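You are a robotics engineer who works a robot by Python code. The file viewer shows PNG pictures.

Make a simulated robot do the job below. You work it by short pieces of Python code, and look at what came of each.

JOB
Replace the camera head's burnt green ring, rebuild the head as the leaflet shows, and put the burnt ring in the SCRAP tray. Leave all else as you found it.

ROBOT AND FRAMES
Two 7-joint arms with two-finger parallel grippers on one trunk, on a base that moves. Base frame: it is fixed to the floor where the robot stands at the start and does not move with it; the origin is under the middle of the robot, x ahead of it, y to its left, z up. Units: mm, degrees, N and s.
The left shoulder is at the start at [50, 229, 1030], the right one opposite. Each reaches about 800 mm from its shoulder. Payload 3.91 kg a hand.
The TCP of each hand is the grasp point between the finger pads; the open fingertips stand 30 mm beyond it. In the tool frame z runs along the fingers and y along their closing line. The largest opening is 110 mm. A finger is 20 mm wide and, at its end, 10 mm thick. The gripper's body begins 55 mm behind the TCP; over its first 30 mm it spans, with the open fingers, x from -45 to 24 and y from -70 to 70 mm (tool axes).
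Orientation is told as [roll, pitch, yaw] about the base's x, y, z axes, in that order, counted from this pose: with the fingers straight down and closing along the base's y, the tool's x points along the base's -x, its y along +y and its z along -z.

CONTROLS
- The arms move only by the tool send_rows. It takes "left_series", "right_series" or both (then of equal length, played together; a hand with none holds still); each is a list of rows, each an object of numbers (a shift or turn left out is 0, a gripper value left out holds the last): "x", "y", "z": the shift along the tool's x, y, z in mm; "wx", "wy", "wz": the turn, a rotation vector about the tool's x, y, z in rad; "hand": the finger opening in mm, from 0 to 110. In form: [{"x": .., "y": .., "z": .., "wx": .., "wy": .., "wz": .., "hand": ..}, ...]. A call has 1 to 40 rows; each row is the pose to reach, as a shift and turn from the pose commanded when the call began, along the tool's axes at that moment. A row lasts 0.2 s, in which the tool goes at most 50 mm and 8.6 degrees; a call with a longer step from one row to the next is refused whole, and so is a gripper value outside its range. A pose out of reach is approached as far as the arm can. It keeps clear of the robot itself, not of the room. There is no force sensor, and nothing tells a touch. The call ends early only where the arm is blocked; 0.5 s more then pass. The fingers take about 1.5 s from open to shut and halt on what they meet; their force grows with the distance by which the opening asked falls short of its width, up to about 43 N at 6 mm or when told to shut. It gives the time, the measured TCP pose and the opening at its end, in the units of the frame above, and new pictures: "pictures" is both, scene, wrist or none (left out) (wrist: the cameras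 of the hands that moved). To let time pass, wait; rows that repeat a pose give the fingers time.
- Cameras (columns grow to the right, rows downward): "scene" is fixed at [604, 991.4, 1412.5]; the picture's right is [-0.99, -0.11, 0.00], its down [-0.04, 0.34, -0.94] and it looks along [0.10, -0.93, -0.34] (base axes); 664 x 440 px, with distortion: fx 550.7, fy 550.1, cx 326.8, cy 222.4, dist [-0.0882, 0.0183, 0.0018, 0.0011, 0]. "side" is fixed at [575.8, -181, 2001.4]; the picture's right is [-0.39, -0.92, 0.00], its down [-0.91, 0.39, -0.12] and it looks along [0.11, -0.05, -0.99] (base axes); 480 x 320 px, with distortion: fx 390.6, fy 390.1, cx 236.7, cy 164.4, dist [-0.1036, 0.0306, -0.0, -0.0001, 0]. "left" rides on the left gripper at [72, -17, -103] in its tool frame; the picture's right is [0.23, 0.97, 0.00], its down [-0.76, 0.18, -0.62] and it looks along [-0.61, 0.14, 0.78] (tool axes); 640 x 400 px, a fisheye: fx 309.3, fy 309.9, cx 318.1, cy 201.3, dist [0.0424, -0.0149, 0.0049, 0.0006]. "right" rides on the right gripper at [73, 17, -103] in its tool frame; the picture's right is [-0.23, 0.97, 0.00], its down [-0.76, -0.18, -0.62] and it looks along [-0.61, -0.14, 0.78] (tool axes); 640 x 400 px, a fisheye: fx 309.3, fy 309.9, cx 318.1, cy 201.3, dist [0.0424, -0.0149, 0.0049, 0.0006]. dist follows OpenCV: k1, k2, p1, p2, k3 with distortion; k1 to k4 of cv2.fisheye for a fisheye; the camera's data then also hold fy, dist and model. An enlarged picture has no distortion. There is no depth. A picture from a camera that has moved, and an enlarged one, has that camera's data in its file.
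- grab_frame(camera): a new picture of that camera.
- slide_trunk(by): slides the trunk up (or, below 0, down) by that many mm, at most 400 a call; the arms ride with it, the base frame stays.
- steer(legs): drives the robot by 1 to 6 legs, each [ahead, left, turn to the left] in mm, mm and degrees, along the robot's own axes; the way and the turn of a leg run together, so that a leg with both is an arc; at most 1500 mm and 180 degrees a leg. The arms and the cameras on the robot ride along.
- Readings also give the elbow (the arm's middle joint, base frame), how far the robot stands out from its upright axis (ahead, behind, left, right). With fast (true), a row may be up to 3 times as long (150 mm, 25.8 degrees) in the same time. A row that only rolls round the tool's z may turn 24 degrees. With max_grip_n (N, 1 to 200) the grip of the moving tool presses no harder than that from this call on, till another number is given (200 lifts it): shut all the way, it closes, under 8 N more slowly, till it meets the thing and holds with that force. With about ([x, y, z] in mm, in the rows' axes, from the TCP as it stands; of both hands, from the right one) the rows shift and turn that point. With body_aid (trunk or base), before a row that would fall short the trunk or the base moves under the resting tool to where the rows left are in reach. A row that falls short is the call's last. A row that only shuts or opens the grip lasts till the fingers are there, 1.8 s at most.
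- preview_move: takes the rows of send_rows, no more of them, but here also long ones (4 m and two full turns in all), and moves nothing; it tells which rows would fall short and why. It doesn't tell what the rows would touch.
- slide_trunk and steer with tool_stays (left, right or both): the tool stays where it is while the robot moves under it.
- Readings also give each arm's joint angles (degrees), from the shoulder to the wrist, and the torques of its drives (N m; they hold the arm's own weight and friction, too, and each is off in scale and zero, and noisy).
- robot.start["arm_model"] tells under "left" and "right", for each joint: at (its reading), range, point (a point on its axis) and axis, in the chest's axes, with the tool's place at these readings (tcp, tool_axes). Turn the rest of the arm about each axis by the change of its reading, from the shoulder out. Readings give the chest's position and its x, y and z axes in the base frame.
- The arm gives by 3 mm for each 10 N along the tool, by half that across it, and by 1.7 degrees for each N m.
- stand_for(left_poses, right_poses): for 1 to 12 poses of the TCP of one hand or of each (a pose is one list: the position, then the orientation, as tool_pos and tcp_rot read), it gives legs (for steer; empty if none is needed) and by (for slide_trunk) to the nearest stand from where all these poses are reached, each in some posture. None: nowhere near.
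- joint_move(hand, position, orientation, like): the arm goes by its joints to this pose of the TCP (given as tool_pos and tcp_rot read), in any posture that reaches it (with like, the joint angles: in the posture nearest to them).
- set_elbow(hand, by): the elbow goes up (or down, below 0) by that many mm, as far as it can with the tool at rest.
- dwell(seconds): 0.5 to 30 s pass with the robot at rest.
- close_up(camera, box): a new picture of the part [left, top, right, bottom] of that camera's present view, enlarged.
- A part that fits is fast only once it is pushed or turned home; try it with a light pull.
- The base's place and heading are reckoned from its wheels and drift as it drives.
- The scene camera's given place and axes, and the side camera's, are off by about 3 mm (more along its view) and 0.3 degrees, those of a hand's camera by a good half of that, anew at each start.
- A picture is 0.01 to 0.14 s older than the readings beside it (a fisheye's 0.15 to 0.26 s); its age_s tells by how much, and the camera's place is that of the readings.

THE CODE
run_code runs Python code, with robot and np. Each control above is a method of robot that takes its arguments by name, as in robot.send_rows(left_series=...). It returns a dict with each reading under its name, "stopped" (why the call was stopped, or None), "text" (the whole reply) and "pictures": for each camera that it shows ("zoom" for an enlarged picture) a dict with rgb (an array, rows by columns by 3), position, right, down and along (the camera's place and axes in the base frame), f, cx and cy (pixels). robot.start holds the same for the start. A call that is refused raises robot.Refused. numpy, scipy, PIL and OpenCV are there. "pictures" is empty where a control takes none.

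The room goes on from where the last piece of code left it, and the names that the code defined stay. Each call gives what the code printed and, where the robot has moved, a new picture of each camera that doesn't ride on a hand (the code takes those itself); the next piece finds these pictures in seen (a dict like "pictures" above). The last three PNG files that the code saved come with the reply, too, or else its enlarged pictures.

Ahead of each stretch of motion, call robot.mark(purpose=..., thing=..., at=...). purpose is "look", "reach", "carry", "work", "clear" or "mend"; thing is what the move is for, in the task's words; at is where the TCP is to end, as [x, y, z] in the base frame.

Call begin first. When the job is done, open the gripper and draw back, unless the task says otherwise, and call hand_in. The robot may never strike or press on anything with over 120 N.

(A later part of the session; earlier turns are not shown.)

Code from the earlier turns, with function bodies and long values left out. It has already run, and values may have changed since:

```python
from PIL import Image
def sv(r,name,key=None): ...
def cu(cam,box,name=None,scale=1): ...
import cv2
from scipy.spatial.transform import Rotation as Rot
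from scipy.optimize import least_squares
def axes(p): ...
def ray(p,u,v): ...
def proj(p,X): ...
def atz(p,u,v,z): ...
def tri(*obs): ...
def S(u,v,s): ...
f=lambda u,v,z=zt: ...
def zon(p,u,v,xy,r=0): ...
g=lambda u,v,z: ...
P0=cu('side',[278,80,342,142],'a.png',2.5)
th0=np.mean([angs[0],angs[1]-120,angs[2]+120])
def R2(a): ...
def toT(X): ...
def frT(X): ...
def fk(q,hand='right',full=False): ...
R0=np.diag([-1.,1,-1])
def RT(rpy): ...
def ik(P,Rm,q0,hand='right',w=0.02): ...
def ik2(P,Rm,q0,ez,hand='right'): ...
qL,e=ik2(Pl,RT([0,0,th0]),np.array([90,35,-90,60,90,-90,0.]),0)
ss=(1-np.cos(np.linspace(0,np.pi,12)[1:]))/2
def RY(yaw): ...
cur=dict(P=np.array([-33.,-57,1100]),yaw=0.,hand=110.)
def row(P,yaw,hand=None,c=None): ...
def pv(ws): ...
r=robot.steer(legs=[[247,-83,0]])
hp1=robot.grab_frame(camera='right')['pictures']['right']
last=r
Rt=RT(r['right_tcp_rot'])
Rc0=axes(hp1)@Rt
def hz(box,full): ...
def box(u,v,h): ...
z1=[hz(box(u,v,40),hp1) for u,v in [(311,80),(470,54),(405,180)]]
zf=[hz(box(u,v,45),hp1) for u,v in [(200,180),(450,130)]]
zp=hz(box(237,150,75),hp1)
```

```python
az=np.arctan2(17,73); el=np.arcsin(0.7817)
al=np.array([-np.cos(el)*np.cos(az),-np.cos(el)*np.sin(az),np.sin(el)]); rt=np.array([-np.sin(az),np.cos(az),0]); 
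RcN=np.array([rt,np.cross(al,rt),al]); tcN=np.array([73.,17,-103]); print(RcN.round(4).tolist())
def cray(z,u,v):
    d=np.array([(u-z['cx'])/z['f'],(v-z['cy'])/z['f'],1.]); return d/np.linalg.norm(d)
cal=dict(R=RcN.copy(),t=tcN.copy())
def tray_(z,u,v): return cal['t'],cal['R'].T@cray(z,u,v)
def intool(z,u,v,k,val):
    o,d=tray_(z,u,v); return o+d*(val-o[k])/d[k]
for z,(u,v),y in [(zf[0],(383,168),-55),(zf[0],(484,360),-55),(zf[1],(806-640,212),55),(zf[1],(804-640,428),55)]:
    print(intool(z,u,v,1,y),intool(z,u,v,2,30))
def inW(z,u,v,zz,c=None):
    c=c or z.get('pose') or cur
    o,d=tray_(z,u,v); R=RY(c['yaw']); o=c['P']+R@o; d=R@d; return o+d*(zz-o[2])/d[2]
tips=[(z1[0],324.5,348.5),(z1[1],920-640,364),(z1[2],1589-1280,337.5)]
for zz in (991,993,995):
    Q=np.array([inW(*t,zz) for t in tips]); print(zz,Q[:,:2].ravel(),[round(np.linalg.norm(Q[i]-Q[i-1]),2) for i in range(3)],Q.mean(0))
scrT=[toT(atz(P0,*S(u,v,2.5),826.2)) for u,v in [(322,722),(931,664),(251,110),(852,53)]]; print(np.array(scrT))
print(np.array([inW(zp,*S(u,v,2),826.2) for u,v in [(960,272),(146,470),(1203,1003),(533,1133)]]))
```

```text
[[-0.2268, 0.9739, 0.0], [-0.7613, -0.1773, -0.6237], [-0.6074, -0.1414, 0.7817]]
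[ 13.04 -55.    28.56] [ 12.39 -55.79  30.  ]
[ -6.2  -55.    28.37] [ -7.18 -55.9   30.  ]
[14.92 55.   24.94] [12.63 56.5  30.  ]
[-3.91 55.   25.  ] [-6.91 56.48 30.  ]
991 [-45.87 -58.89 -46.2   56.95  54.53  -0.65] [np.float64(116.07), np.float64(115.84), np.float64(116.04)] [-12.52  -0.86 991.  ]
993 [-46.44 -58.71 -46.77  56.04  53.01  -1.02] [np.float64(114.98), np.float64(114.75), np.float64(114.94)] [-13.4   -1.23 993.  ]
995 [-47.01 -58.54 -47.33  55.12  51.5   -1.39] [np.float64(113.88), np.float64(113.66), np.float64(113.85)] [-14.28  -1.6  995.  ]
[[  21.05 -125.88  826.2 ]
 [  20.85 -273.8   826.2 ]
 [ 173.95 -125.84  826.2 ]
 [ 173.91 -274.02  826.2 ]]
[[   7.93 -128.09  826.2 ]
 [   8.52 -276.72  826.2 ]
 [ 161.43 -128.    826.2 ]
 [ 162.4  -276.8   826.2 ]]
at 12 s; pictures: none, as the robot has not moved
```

```python
from scipy.ndimage import map_coordinates, gaussian_filter
cur['P']=np.array([-22.,-55.6,1100]); 
pose1=dict(P=cur['P'].copy(),yaw=0.)
for z in z1+zf+[zp]: z['pose']=pose1
log=[]
def send(ws,**kw):
    """ws: list of [u,v,z,yaw,hand]"""
    global last
    for i in range(0,len(ws),40):
        part=ws[i:i+40]
        last=robot.send_rows(right_series=[row(w[:3],w[3],w[4]) for w in part],**kw)
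        w=part[-1]; cur.update(P=np.array(w[:3],float),yaw=float(w[3]),hand=float(w[4]))
        log.append((cur['P'].copy(),cur['yaw'],last))
        if last['stopped']: print('STOPPED',last['text']); break
    return last
def rd(r=None):
    r=r or last
    p=toT(r['right_tool_pos']); rp=r['right_tcp_rot']; y=rp[2]-th0
    return p,(y-cur['yaw']+180)%360-180,rp[:2]
def st(tag=''):
    p,dy,rp=rd()
    print(tag,'t',last['t'],'cmd',cur['P'],round(cur['yaw'],1),'read-cmd',p-cur['P'],'dyaw %.1f'%dy,rp,'w',last['right_width'],'q',np.round(last['right_joint angles']).astype(int).tolist(),'tq',last['right_joint torques'],last['stopped'])
def traj(vias,vmax=40.,wmax=8.,blend=25.,acc=18.,start=None):
    """smooth rows through vias [u,v,z,yaw,hand(,vmax)], corners rounded, eased at both ends"""
    p0=np.r_[cur['P'],cur['yaw'],cur['hand']] if start is None else np.array(start,float)
    V=[p0]+[np.array(v[:5],float) for v in vias]; vm=[v[5] if len(v)>5 else vmax for v in vias]
    ln=lambda a,b: max(np.linalg.norm(b[:3]-a[:3]),abs(b[3]-a[3])*vmax/wmax,1e-6)
    D=[V[0]];VM=[vm[0]]
    def seg(a,b,v):
        n=max(2,int(ln(a,b)*2))
        for s in np.linspace(0,1,n)[1:]: D.append(a+(b-a)*s);VM.append(v)
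    a=V[0]
    for i in range(1,len(V)):
        if i==len(V)-1: seg(a,V[i],vm[i-1]);break
        l0,l1=ln(V[i-1],V[i]),ln(V[i],V[i+1]); b=min(blend,l0*.45,l1*.45)
        e=V[i]+(V[i-1]-V[i])*b/l0; f_=V[i]+(V[i+1]-V[i])*b/l1
        seg(a,e,vm[i-1])
        for s in np.linspace(0,1,max(3,int(b*4)))[1:]: D.append((1-s)**2*e+2*s*(1-s)*V[i]+s*s*f_);VM.append(vm[i-1] if s<.5 else vm[i])
        a=f_
    D=np.array(D); ds=np.array([ln(D[i],D[i+1]) for i in range(len(D)-1)]); v=np.array(VM,float); v[0]=v[-1]=1.5
    for i in range(1,len(v)): v[i]=min(v[i],np.sqrt(v[i-1]**2+2*acc*ds[i-1]))
    for i in range(len(v)-2,-1,-1): v[i]=min(v[i],np.sqrt(v[i+1]**2+2*acc*ds[i]))
    t=np.r_[0,np.cumsum(ds/((v[1:]+v[:-1])/2))]; n=int(np.ceil(t[-1]))
    return [[float(np.interp(tt,t,D[:,k])) for k in range(5)] for tt in np.linspace(0,t[-1],n+1)[1:]]
def mark(purpose,thing,P): robot.mark(purpose=purpose,thing=thing,at=[round(float(v),1) for v in frT(np.array(P[:3],float)+[12,0,0])])
def look(X,h=40):
    """enlarged hand picture centred on world point X"""
    c=cal['R']@(RY(cur['yaw']).T@(np.array(X,float)-cur['P'])-cal['t'])
    K=np.array([[309.3,0,318.1],[0,309.9,201.3],[0,0,1]])
    u,v=cv2.fisheye.projectPoints(c[None,None],np.zeros(3),np.zeros(3),K,np.array([0.0424,-0.0149,0.0049,0.0006]))[0][0,0]
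    p=cu('right',[int(round(b)) for b in box(u,v,h)])
    return dict(rgb=p['rgb'],f=p['f'],cx=p['cx'],cy=p['cy'],pose=dict(P=cur['P'].copy(),yaw=cur['yaw']))
def pix(z,X):
    c=z['pose']; X=np.atleast_2d(X); q=((X-c['P'])@RY(c['yaw'])-cal['t'])@cal['R'].T
    return np.c_[q[:,0]/q[:,2]*z['f']+z['cx'],q[:,1]/q[:,2]*z['f']+z['cy']]
def rect(z,X,half=16,n=480,circles=(),grid=True):
    """top view on the plane through X: up = +u, left = +v"""
    s=(np.arange(n)-(n-1)/2)*2*half/n; vv,uu=np.meshgrid(-s,-s)
    W=np.c_[uu.ravel()+X[0],vv.ravel()+X[1],np.full(n*n,X[2])]
    p=(pix(z,W) if 'pose' in z else proj(z,W)).astype(np.float32).reshape(n,n,2)
    im=cv2.remap(z['rgb'],p[...,0],p[...,1],cv2.INTER_CUBIC).copy(); c=(n-1)/2; k=n/2/half
    if grid:
        cv2.line(im,(int(c)-8,int(c)),(int(c)+8,int(c)),(0,255,255),1);cv2.line(im,(int(c),int(c)-8),(int(c),int(c)+8),(0,255,255),1)
    for r_ in circles: cv2.circle(im,(int(c*16),int(c*16)),int(r_*k*16),(255,0,255),1,cv2.LINE_AA,4)
    return im
def show(ims,name='a.png'): 
    h=max(i.shape[0] for i in ims); Image.fromarray(np.hstack([np.pad(i,((0,h-i.shape[0]),(0,0),(0,0))) for i in ims])).save(name)
ROD=dict(far=np.array([66.,0]),left=np.array([-33,57.16]),right=np.array([-33,-57.16]))
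mark('reach','right nut',[-33,-57,1014])
send(traj([[-33,-57.2,1042,-95,36]]));st()
z2=[look([*ROD[k],994],45) for k in ('right','left','far')]
show([z['rgb'] for z in z2],'a.png')
show([rect(z,[*ROD[k],994],circles=(2.2,12)) for z,k in zip(z2,('right','left','far'))],'b.png')
Image.fromarray(robot.grab_frame(camera='right')['pictures']['right']['rgb']).save('c.png')
```

```text
t 15.2 cmd [ -33.   -57.2 1042. ] -95.0 read-cmd [-4.56 -3.99 -0.1 ] dyaw -0.5 [-0.1, -0.1] w 35.6 q [89, 56, -80, 108, 92, -98, 165] tq [12.3, 0.4, 4.56, 0.82, -0.11, 0.01, -0.17] None
at 15 s; pictures: scene, side, a.png, b.png, c.png
```

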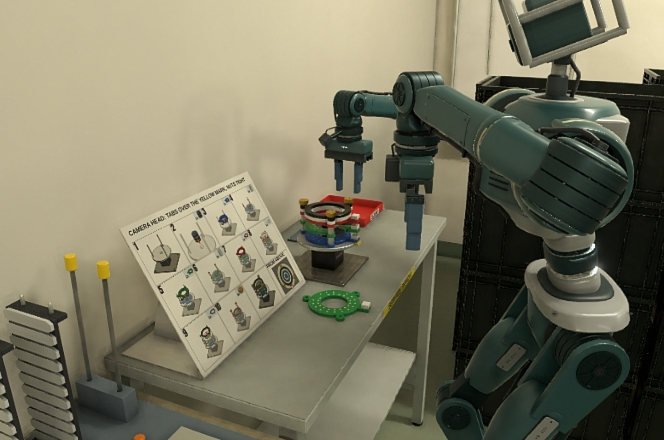

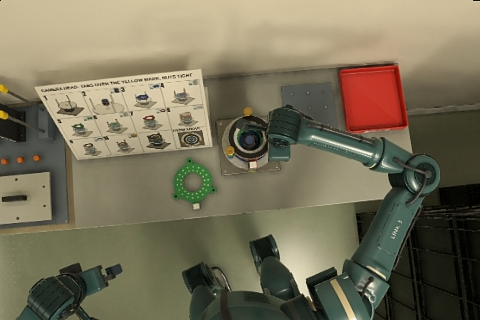

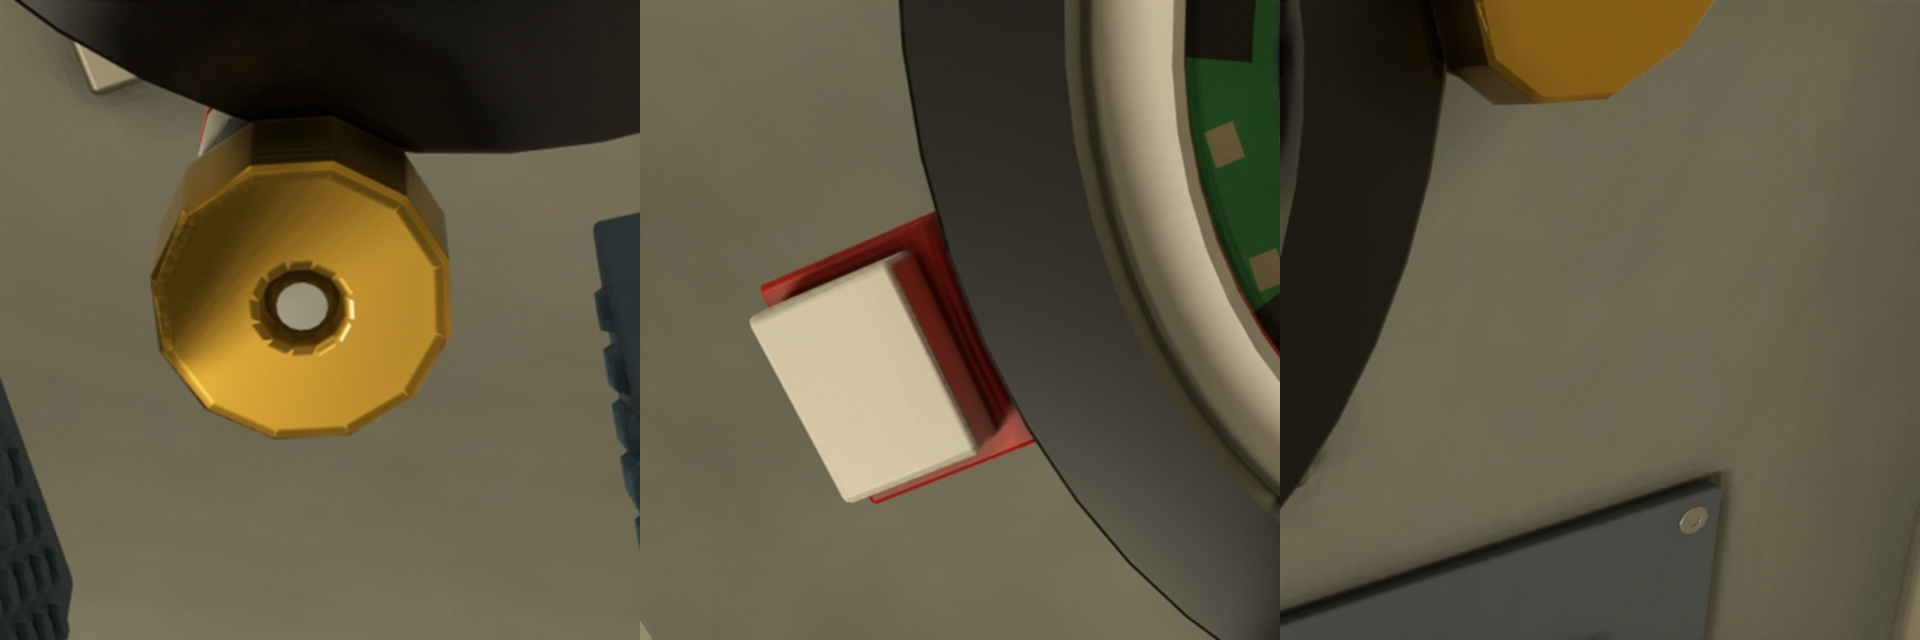

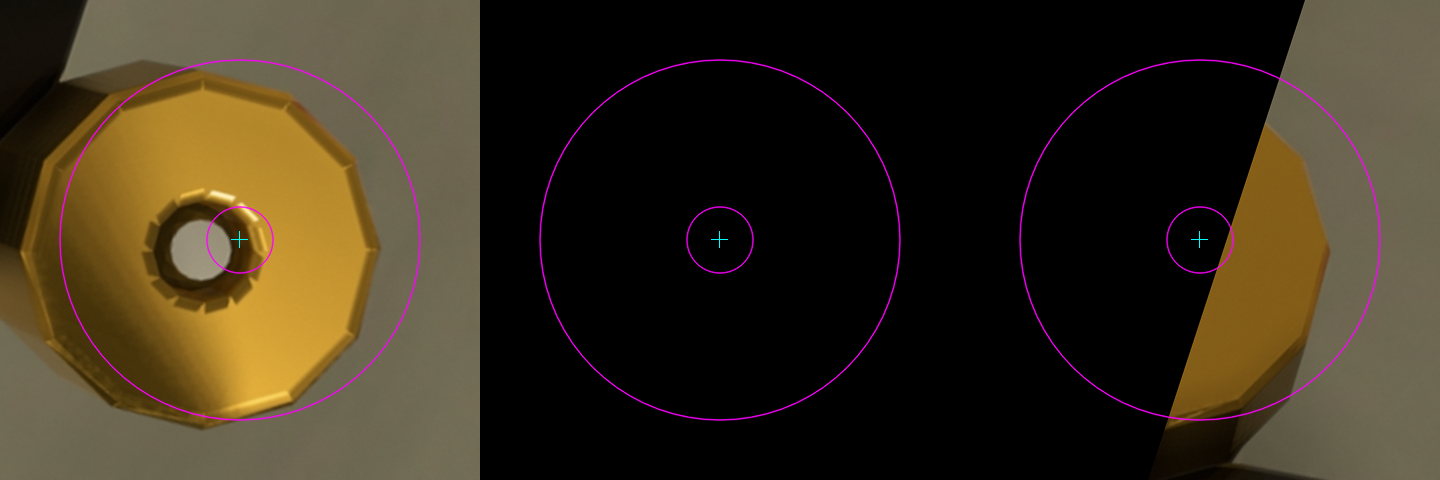

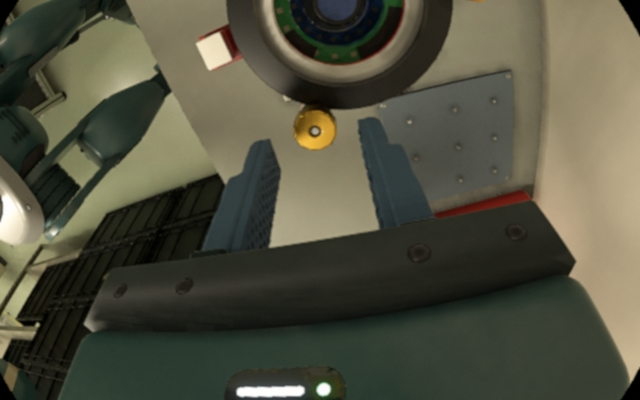

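```python
OFF=np.array([-4.6,-3.5,0])
def mark(purpose,thing,P): robot.mark(purpose=purpose,thing=thing,at=[round(float(v),1) for v in frT(np.array(P[:3],float)+OFF)])
def st(tag=''):
    p,dy,rp=rd()
    print(tag,'t',last['t'],'cmd',cur['P'],round(cur['yaw'],1),'err',p-OFF-cur['P'],'dyaw %.1f'%(dy+.5),rp,'w',last['right_width'],'q',np.round(last['right_joint angles']).astype(int).tolist(),'tq',last['right_joint torques'],last['stopped'])
def lookpx(b):
    p=cu('right',[int(round(x)) for x in b]); return dict(rgb=p['rgb'],f=p['f'],cx=p['cx'],cy=p['cy'],pose=dict(P=cur['P'].copy(),yaw=cur['yaw']))
zf2=lookpx([245,85,395,235]); zp2=lookpx([385,60,525,200])
Image.fromarray(zf2['rgb']).resize((1280,1280),Image.LANCZOS).save('a.png')
Image.fromarray(zp2['rgb']).resize((1280,1280),Image.LANCZOS).save('b.png')
sc=cu('scene',[315,160,385,220],'c.png',2)
```

```text
at 15 s; pictures: a.png, b.png, c.png
```

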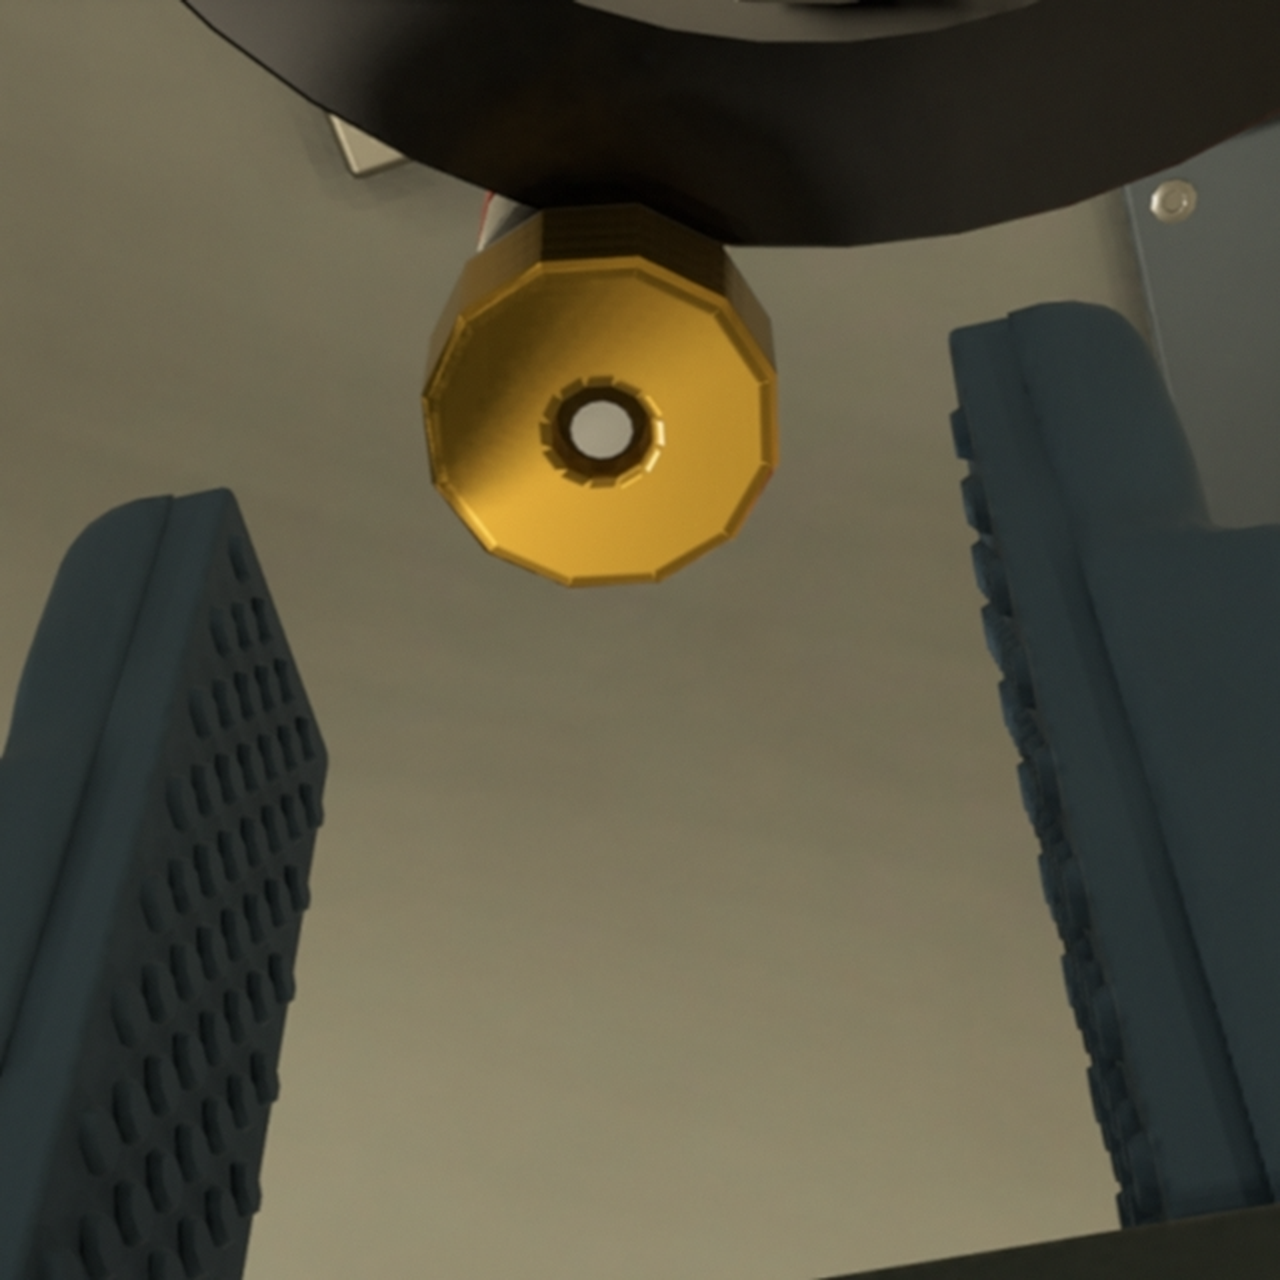

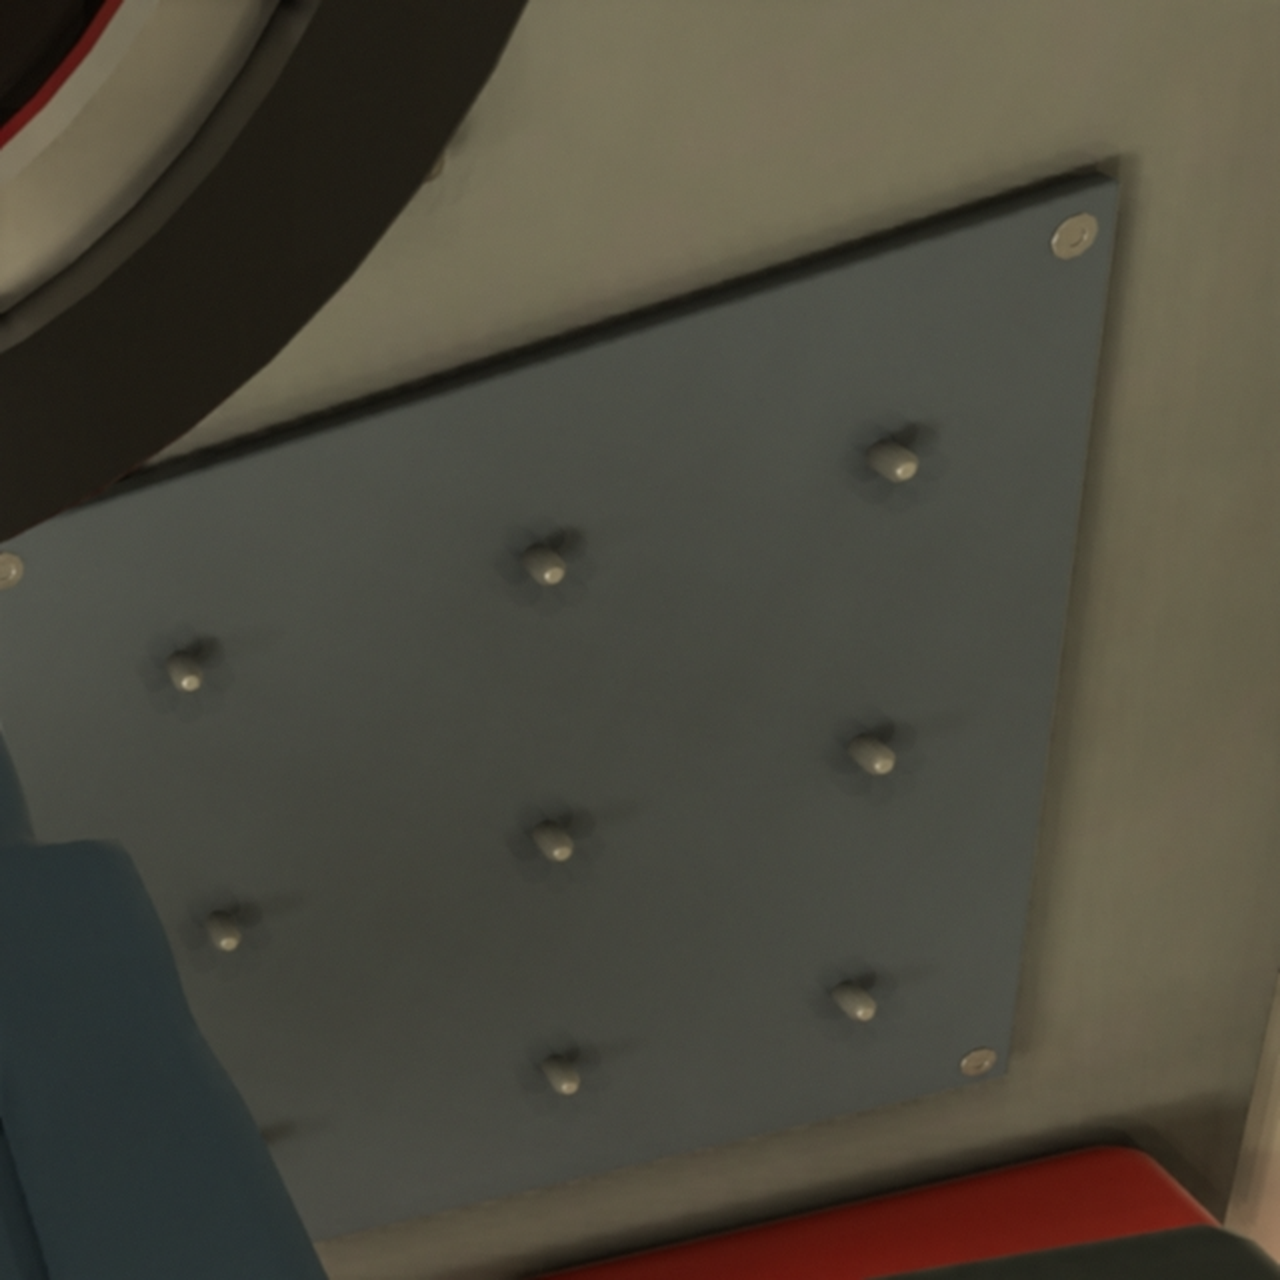

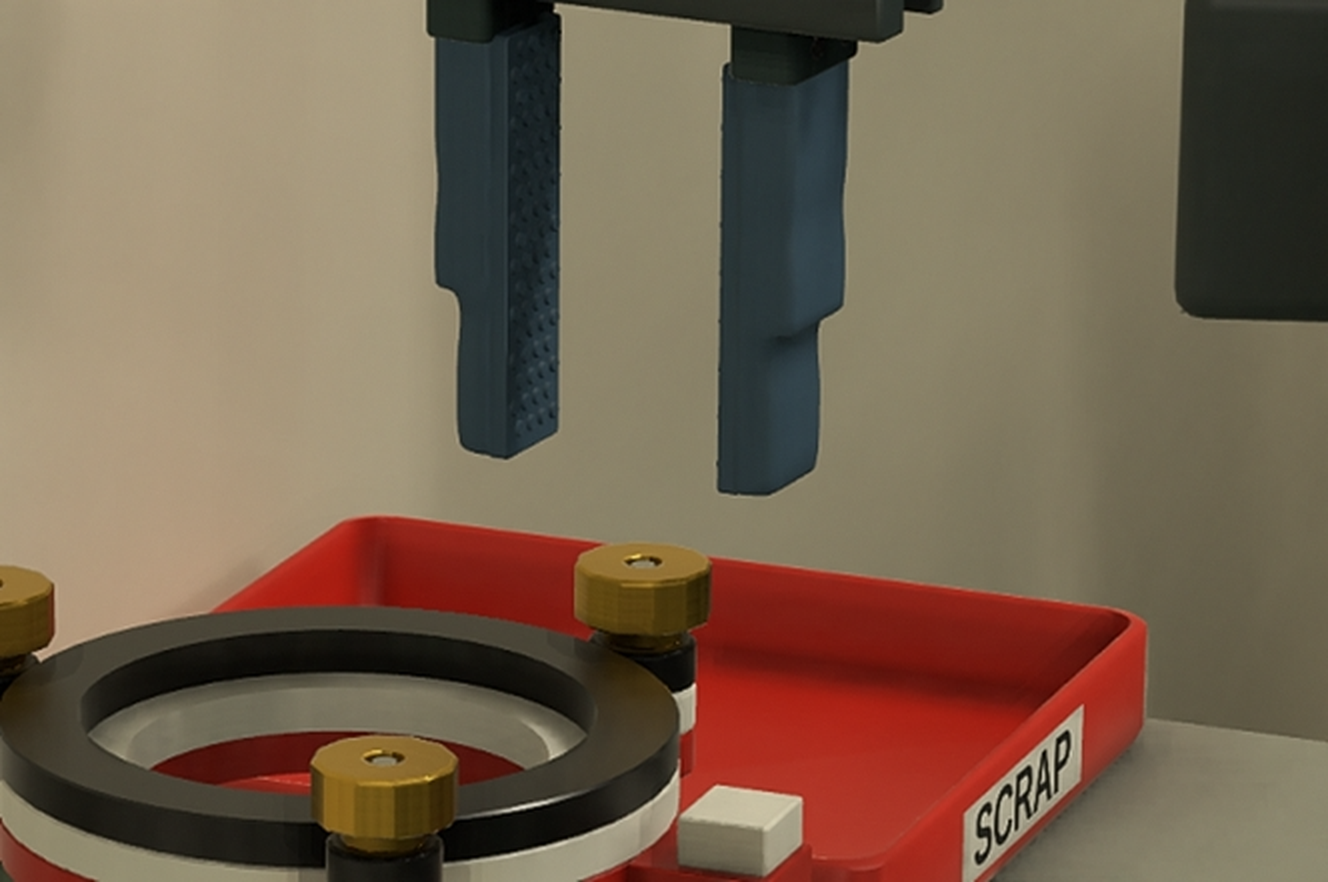

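```python
def toTp(p):
    q=dict(p); q['position']=toT(p['position']); 
    for k in ('right','down','along'): q[k]=np.r_[R2(-th0)@p[k][:2],p[k][2]]
    return q
OBS=[] # (pic, name, u, v)
for (z,u,v),k in zip(tips,('right','left','far')): OBS.append((z,'rod_'+k,u,v))
OBS.append((z2[0],'rod_right',302,306))
for k,(u,v) in zip(('s00','s01','s10','s11'),[(960,272),(146,470),(1203,1003),(533,1133)]): OBS.append((zp,k,*S(u,v,2)))
for k,(u,v) in {'p00':(866,456),'p01':(592,521),'p02':(327,582),'p10':(972,734),'p11':(716,788),'p20':(1053,951),'p21':(814,998),'p22':(581,1044)}.items(): OBS.append((zp,k,*S(u,v,2)))
for k,(u,v) in {'s10':(1074,235),'s11':(978,1061),'p00':(190,681),'p10':(552,574),'p20':(906,469),'p01':(229,941),'p11':(562,851),'p21':(883,764),'p12':(568,1085),'p22':(864,1011)}.items(): OBS.append((zp2,k,*S(u,v,2)))
OBS.append((zf2,'s00',*S(1173,200,2)))
FO=[(zf[0],383,168,1,-1,110.2),(zf[0],484,360,-1,-1,110.2),(zf[1],166,212,1,1,110.2),(zf[1],164,428,-1,1,110.2),
    (zf2,*S(232,487,2),1,-1,35.8),(zf2,*S(329,760,2),-1,-1,35.8),(zf2,*S(948,330,2),1,1,35.8)]
def lm(x):
    L={}
    for k in ROD: L['rod_'+k]=np.r_[R2(x[9])@ROD[k]+x[6:8],x[8]]
    for i in range(2):
        for j in range(2): L['s%d%d'%(i,j)]=np.r_[R2(x[9])@[(i-.5)*153,-(j-.5)*148]+x[10:12],x[12]]
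    for i in range(3):
        for j in range(3): L['p%d%d'%(i,j)]=np.r_[R2(x[9])@[(i-1)*x[15]+x[14],-(j-1)*50]+x[10:12],x[13]]
    return L
def bundle():
    poses=[]
    for z,*_ in OBS:
        key=tuple(np.r_[z['pose']['P'],z['pose']['yaw']].round(2))
        if key not in poses: poses.append(key)
    def res(x):
        Rc=Rot.from_rotvec(np.radians(x[3:6])).as_matrix()@RcN; tc=tcN+x[:3]; L=lm(x); o=[]
        for z,k,u,v in OBS:
            i=poses.index(tuple(np.r_[z['pose']['P'],z['pose']['yaw']].round(2))); e=x[19+6*i:25+6*i]
            R=Rot.from_rotvec(np.radians(e[3:])).as_matrix()@RY(z['pose']['yaw'])
            q=Rc@(R.T@(L[k]-z['pose']['P']-e[:3])-tc); o+=list((q/np.linalg.norm(q)-cray(z,u,v))*np.linalg.norm(q)/0.2)
        for z,u,v,sx,sy,w in FO:
            q=Rc@(np.array([sx*x[16],sy*(w/2+x[17]),x[18]])-tc); o+=list((q/np.linalg.norm(q)-cray(z,u,v))*np.linalg.norm(q)/0.2)
        o+=list(x[:3]/2)+list(x[3:6]/.25)+[(x[16]-9.8)/.3,(x[17]-.7)/.5,(x[18]-29.8)/.3,(x[8]-x[12]-167.3)/.7]
        o+=list((x[19:].reshape(-1,6)/[.3,.3,.3,.07,.07,.07]).ravel())
        return np.array(o)
    x0=np.r_[np.zeros(6),0,0,994,0,97.5,-200,826,836,2,55,10,.7,30,np.zeros(6*len(poses))]
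    s=least_squares(res,x0); x=s.x; sd=np.sqrt(np.diag(np.linalg.inv(s.jac.T@s.jac)))
    print('rms',np.sqrt(np.mean(s.fun**2)).round(2),'cam',x[:6],'sd',sd[:6]);print('head',x[6:10],sd[6:10],'plate',x[10:16],sd[10:16],'fing',x[16:19]);print(x[19:].reshape(-1,6))
    cal['R']=Rot.from_rotvec(np.radians(x[3:6])).as_matrix()@RcN; cal['t']=tcN+x[:3]
    return lm(x),x
LM,xb=bundle()
for k in ('rod_right','rod_left','rod_far','p00','p01','p02','p10','p11','p12'): print(k,LM[k])
scT=toTp(sc)
for sx,sy,uv in [(1,1,(508,459)),(-1,1,(558,432)),(1,-1,(718,491))]:
    X=cur['P']+RY(cur['yaw'])@[sx*10,sy*18.6,30]; print((proj(scT,X)[0]+.5)*2-.5,uv)
print((proj(scT,LM['rod_right'])[0]+.5)*2-.5,(642,563),'mm/px',np.linalg.norm(scT['position']-LM['rod_right'])/scT['f']/2)
```

```text
rms 2.14 cam [-0.32 -0.   -4.24  0.07 -0.08 -0.12] sd [0.31 0.26 0.52 0.07 0.09 0.08]
head [ -1.41   1.22 998.21   0.13] [0.29 0.29 0.59 0.11] plate [  97.23 -198.41  831.65  838.49    0.68   52.54] [0.44 0.42 0.67 0.67 0.12 0.08] fing [10.05  3.3  29.9 ]
[[ 0.68  0.54 -0.17  0.08 -0.05  0.14]
 [-0.68 -0.54  0.17  0.01  0.06 -0.14]]
rod_right [-34.27 -56.02 998.21]
rod_left [-34.54  58.3  998.21]
rod_far [ 64.59   1.37 998.21]
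p00 [  45.26 -148.53  838.49]
p01 [  45.38 -198.53  838.49]
p02 [  45.49 -248.53  838.49]
p10 [  97.8  -148.41  838.49]
p11 [  97.91 -198.41  838.49]
p12 [  98.03 -248.41  838.49]
[521.68 460.82] (508, 459)
[574.39 431.67] (558, 432)
[716.26 491.13] (718, 491)
[647.75 540.4 ] (642, 563) mm/px 0.17273383958071067
at 15 s; pictures: none, as the robot has not moved
```

```python
def lm(x):
    L={}
    for k in ROD: L['rod_'+k]=np.r_[R2(x[9])@ROD[k]+x[6:8],x[8]]
    for i in range(2):
        for j in range(2): L['s%d%d'%(i,j)]=np.r_[R2(x[9])@[(i-.5)*153,-(j-.5)*148]+x[10:12],x[12]]
    for i in range(3):
        for j in range(3): L['p%d%d'%(i,j)]=np.r_[R2(x[9])@[[-55,0,x[15]][i]+x[14],-(j-1)*50]+x[10:12],x[13]]
    return L
def bundle(verbose=False):
    poses=[]
    for z,*_ in OBS:
        key=tuple(np.r_[z['pose']['P'],z['pose']['yaw']].round(2))
        if key not in poses: poses.append(key)
    def res(x):
        Rc=Rot.from_rotvec(np.radians(x[3:6])).as_matrix()@RcN; tc=tcN+x[:3]; L=lm(x); o=[]
        for z,k,u,v in OBS:
            i=poses.index(tuple(np.r_[z['pose']['P'],z['pose']['yaw']].round(2))); e=x[20+6*i:26+6*i]
            R=Rot.from_rotvec(np.radians(e[3:])).as_matrix()@RY(z['pose']['yaw'])
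            q=Rc@(R.T@(L[k]-z['pose']['P']-e[:3])-tc); o+=list((q/np.linalg.norm(q)-cray(z,u,v))*np.linalg.norm(q)/0.2)
        for z,u,v,sx,sy,w in FO:
            q=Rc@(np.array([sx*x[16],sy*(w/2+(x[17] if w>100 else x[19])),x[18]])-tc); o+=list((q/np.linalg.norm(q)-cray(z,u,v))*np.linalg.norm(q)/0.2)
        o+=list(x[:3]/2)+list(x[3:6]/.25)+[(x[16]-9.8)/.3,(x[17]-.7)/3,(x[19]-.7)/3,(x[18]-29.8)/.5,(x[8]-x[12]-167.3)/.7]
        o+=list((x[20:].reshape(-1,6)/[.3,.3,.3,.07,.07,.07]).ravel())
        return np.array(o)
    x0=np.r_[np.zeros(6),0,0,994,0,97.5,-200,826,836,2,50,10,.7,30,.7,np.zeros(6*len(poses))]
    s=least_squares(res,x0); x=s.x; sd=np.sqrt(np.diag(np.linalg.inv(s.jac.T@s.jac)))
    print('rms',np.sqrt(np.mean(s.fun**2)).round(2),'cam',x[:6],'sd',sd[:6]);print('head',x[6:10],sd[6:10],'plate',x[10:16],sd[10:16],'fing',x[16:20]);print(x[20:].reshape(-1,6))
    if verbose: print([(o[1],np.linalg.norm(s.fun[3*i:3*i+3]).round(1).item()) for i,o in enumerate(OBS)],s.fun[3*len(OBS):3*len(OBS)+3*len(FO)].reshape(-1,3))
    cal['R']=Rot.from_rotvec(np.radians(x[3:6])).as_matrix()@RcN; cal['t']=tcN+x[:3]
    return lm(x),x
LM,xb=bundle(True)
for k in ('rod_right','rod_left','rod_far','p00','p01','p02','p10','p11','p12'): print(k,LM[k])
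print((proj(scT,LM['rod_right'])[0]+.5)*2-.5,(642,563))
```

```text
rms 0.41 cam [-2.36 -0.52 -0.9  -0.04 -0.06 -0.12] sd [0.41 0.26 0.77 0.07 0.09 0.08]
head [ -0.9    0.27 995.26   0.15] [0.3  0.32 0.79 0.12] plate [  97.45 -199.44  827.87  834.71    2.4    50.08] [0.45 0.45 0.89 0.89 0.12 0.13] fing [ 9.81  1.36 29.86  3.46]
[[-0.14  0.24  0.03  0.07  0.02  0.08]
 [ 0.14 -0.24 -0.03 -0.01  0.05 -0.09]]
[('rod_right', 0.3), ('rod_left', 0.7), ('rod_far', 0.3), ('rod_right', 1.0), ('s00', 0.4), ('s01', 0.7), ('s10', 0.9), ('s11', 1.2), ('p00', 0.8), ('p01', 0.5), ('p02', 0.2), ('p10', 0.9), ('p11', 0.4), ('p20', 0.1), ('p21', 0.3), ('p22', 0.8), ('s10', 0.8), ('s11', 0.5), ('p00', 0.3), ('p10', 0.9), ('p20', 0.8), ('p01', 0.7), ('p11', 0.7), ('p21', 0.4), ('p12', 0.3), ('p22', 0.2), ('s00', 0.6)] [[-0.23  0.26 -0.04]
 [ 0.24  0.03  0.08]
 [-0.06  0.3   0.12]
 [ 0.1   0.17 -0.  ]
 [-0.61 -0.11 -0.12]
 [ 0.1  -0.44 -0.03]
 [-0.46 -0.09  0.04]]
rod_right [-33.75 -56.97 995.26]
rod_left [-34.04  57.35 995.26]
rod_far [ 65.1    0.44 995.26]
p00 [  44.73 -149.57  834.71]
p01 [  44.85 -199.57  834.71]
p02 [  44.98 -249.57  834.71]
p10 [  99.73 -149.43  834.71]
p11 [  99.85 -199.43  834.71]
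p12 [  99.98 -249.43  834.71]
[646.72 554.88] (642, 563)
at 15 s; pictures: none, as the robot has not moved
```

```python
import inspect
_lsq=least_squares
def least_squares(f,x0,**k):
    if f.__name__=='res': return _lsq(lambda x:np.r_[f(x),(x[8]-993.8)/.25],x0,**k)
    return _lsq(f,x0,**k)
LM,xb=bundle()
for k in ('rod_right','rod_left','rod_far','p00','p01','p02','p10','p11','p12'): print(k,LM[k])
nr=inW(z2[0],302,306,993.8); print(nr)
nr=(nr+LM['rod_right'])/2
print(pv([[nr[0],nr[1],1014.5,-100],[nr[0],nr[1],1015.5,65],[nr[0],nr[1],1016.5,230]]))
mark('reach','right nut',[*nr[:2],1014.5])
send(traj([[nr[0],nr[1],1030,-100,32],[nr[0],nr[1],1014.5,-100,30]],vmax=20));st()
z3=look([*nr[:2],994],70)
send([[*cur['P'],cur['yaw'],0]]);st()
z4=look([*nr[:2],994],70)
show([z3['rgb'],z4['rgb']],'a.png')
show([rect(z3,[*nr[:2],994],half=22,circles=(2.2,12)),rect(z4,[*nr[:2],994],half=22,circles=(2.2,12))],'b.png')
sc=cu('scene',[325,175,375,215],'c.png',1.5)
```

```text
rms 0.44 cam [-2.73 -0.58  0.24 -0.05 -0.06 -0.11] sd [0.35 0.26 0.41 0.07 0.09 0.08]
head [ -0.77   0.07 993.93   0.15] [0.3  0.3  0.24 0.12] plate [  97.53 -199.67  826.57  833.42    2.4    50.08] [0.45 0.43 0.49 0.5  0.12 0.13] fing [ 9.77  1.07 30.31  3.35]
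[[-0.3   0.15 -0.07  0.06  0.03  0.08]
 [ 0.3  -0.15 -0.12 -0.01  0.04 -0.08]]
rod_right [-33.62 -57.18 993.93]
rod_left [-33.92  57.14 993.93]
rod_far [ 65.23   0.24 993.93]
p00 [  44.8  -149.81  833.42]
p01 [  44.93 -199.81  833.42]
p02 [  45.06 -249.81  833.42]
p10 [  99.8  -149.66  833.42]
p11 [  99.93 -199.66  833.42]
p12 [ 100.06 -249.66  833.42]
[-34.18 -57.12 993.8 ]
every row is in reach
 t 16.3 cmd [ -33.9   -57.15 1014.5 ] -100.0 err [ 0.56 -0.98  1.  ] dyaw 0.3 [-0.4, -0.2] w 30.5 q [86, 56, -82, 109, 90, -96, 170] tq [12.79, 1.12, 4.69, 1.0, -0.12, 0.04, -0.18] None
 t 16.8 cmd [ -33.9   -57.15 1014.5 ] -100.0 err [ 0.33 -0.94  0.7 ] dyaw 0.3 [0.0, 0.2] w 22.3 q [86, 56, -82, 109, 89, -95, 170] tq [12.2, 1.1, 4.68, 0.61, 0.05, -0.03, -0.22] None
at 17 s; pictures: scene, side, a.png, b.png, c.png
```

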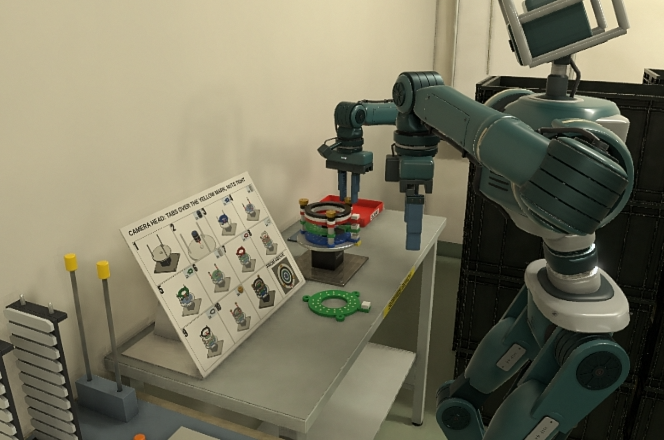

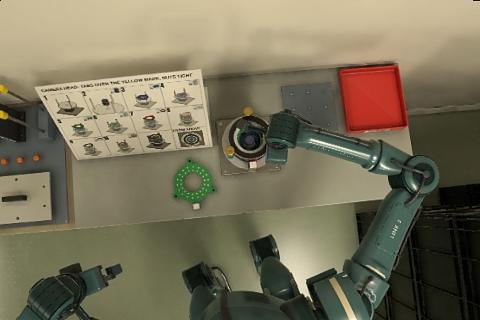

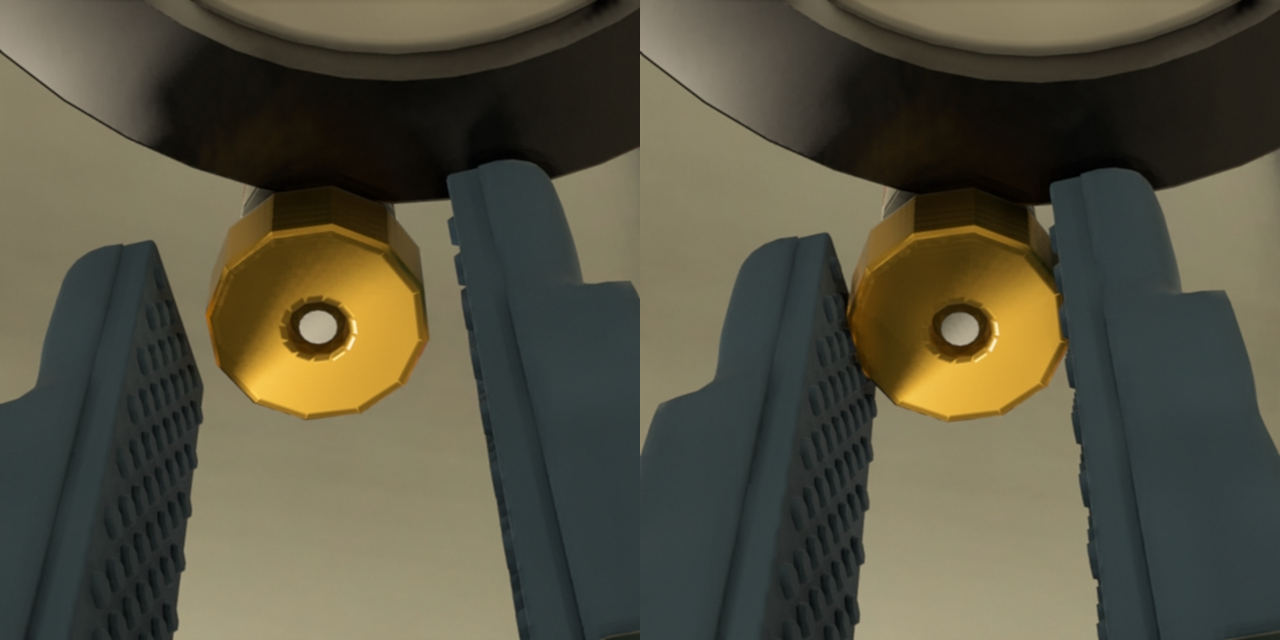

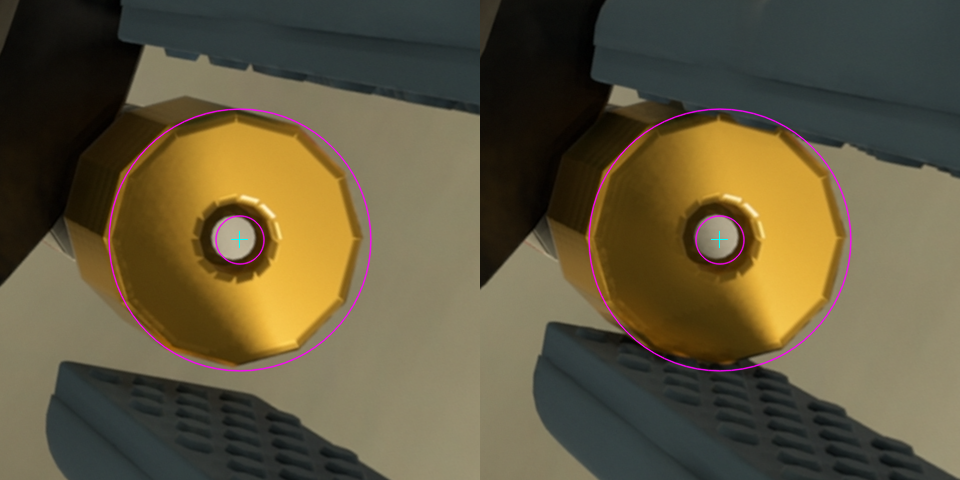

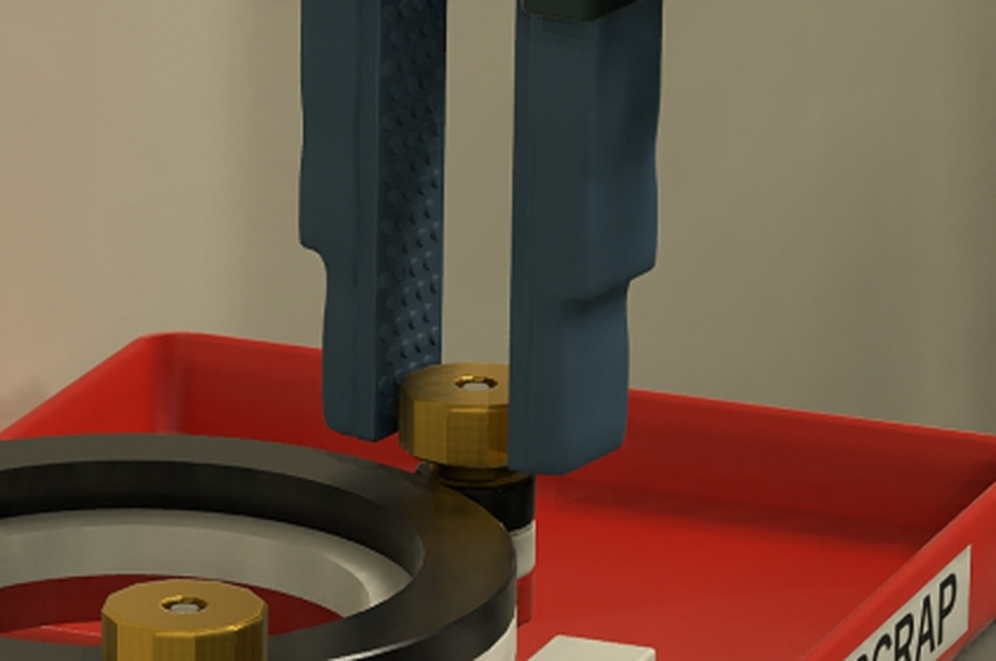

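```python
scT=toTp(sc)
for sx,sy,uv in [(1,1,(376,441)),(1,-1,(510,470))]:
    X=cur['P']+RY(cur['yaw'])@[sx*10,sy*12.4,30]; print((proj(scT,X)[0]+.5)*1.5-.5,uv)
print((proj(scT,LM['rod_right'])[0]+.5)*1.5-.5,(477,384),'mm/px',np.linalg.norm(scT['position']-LM['rod_right'])/scT['f']/1.5)
show([rect(z,[*nr[:2],994],half=14,n=560,circles=(11,12)) for z in (z1[0],z2[0],z4)],'a.png')
SB=[295,185,365,245]
s0=cu('scene',SB)
def stroke(y1,dz,hand,step=22.):
    y0=cur['yaw']; P=cur['P'].copy(); n=int(np.ceil(abs(y1-y0)/step+1))
    w=np.ones(n); w[0]=w[-1]=.5; s=np.cumsum(w)/w.sum()
    return [[P[0],P[1],P[2]+dz*k,y0+(y1-y0)*k,hand] for k in s]
mark('work','right nut',cur['P']+[0,0,2])
try:
    send(stroke(230,2.0,0));st()
except robot.Refused as e: print('refused',e)
s1=cu('scene',SB); z5=look([*nr[:2],996],70)
show([s0['rgb'],s1['rgb']],'b.png'); show([z5['rgb'],rect(z5,[*nr[:2],996],half=22,circles=(2.2,12))],'c.png')
```

```text
[376.75 444.95] (376, 441)
[514.68 472.63] (510, 470)
[478.72 383.3 ] (477, 384) mm/px 0.15393228011856472
 t 20.4 cmd [ -33.9   -57.15 1016.5 ] 230.0 err [-0.51 -0.58 -0.7 ] dyaw 0.1 [0.0, 0.1] w 22.3 q [88, 56, -84, 109, 90, -95, -160] tq [13.15, 0.44, 5.38, 0.58, 0.02, 0.14, -0.2] None
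at 20 s; pictures: scene, side, a.png, b.png, c.png
```

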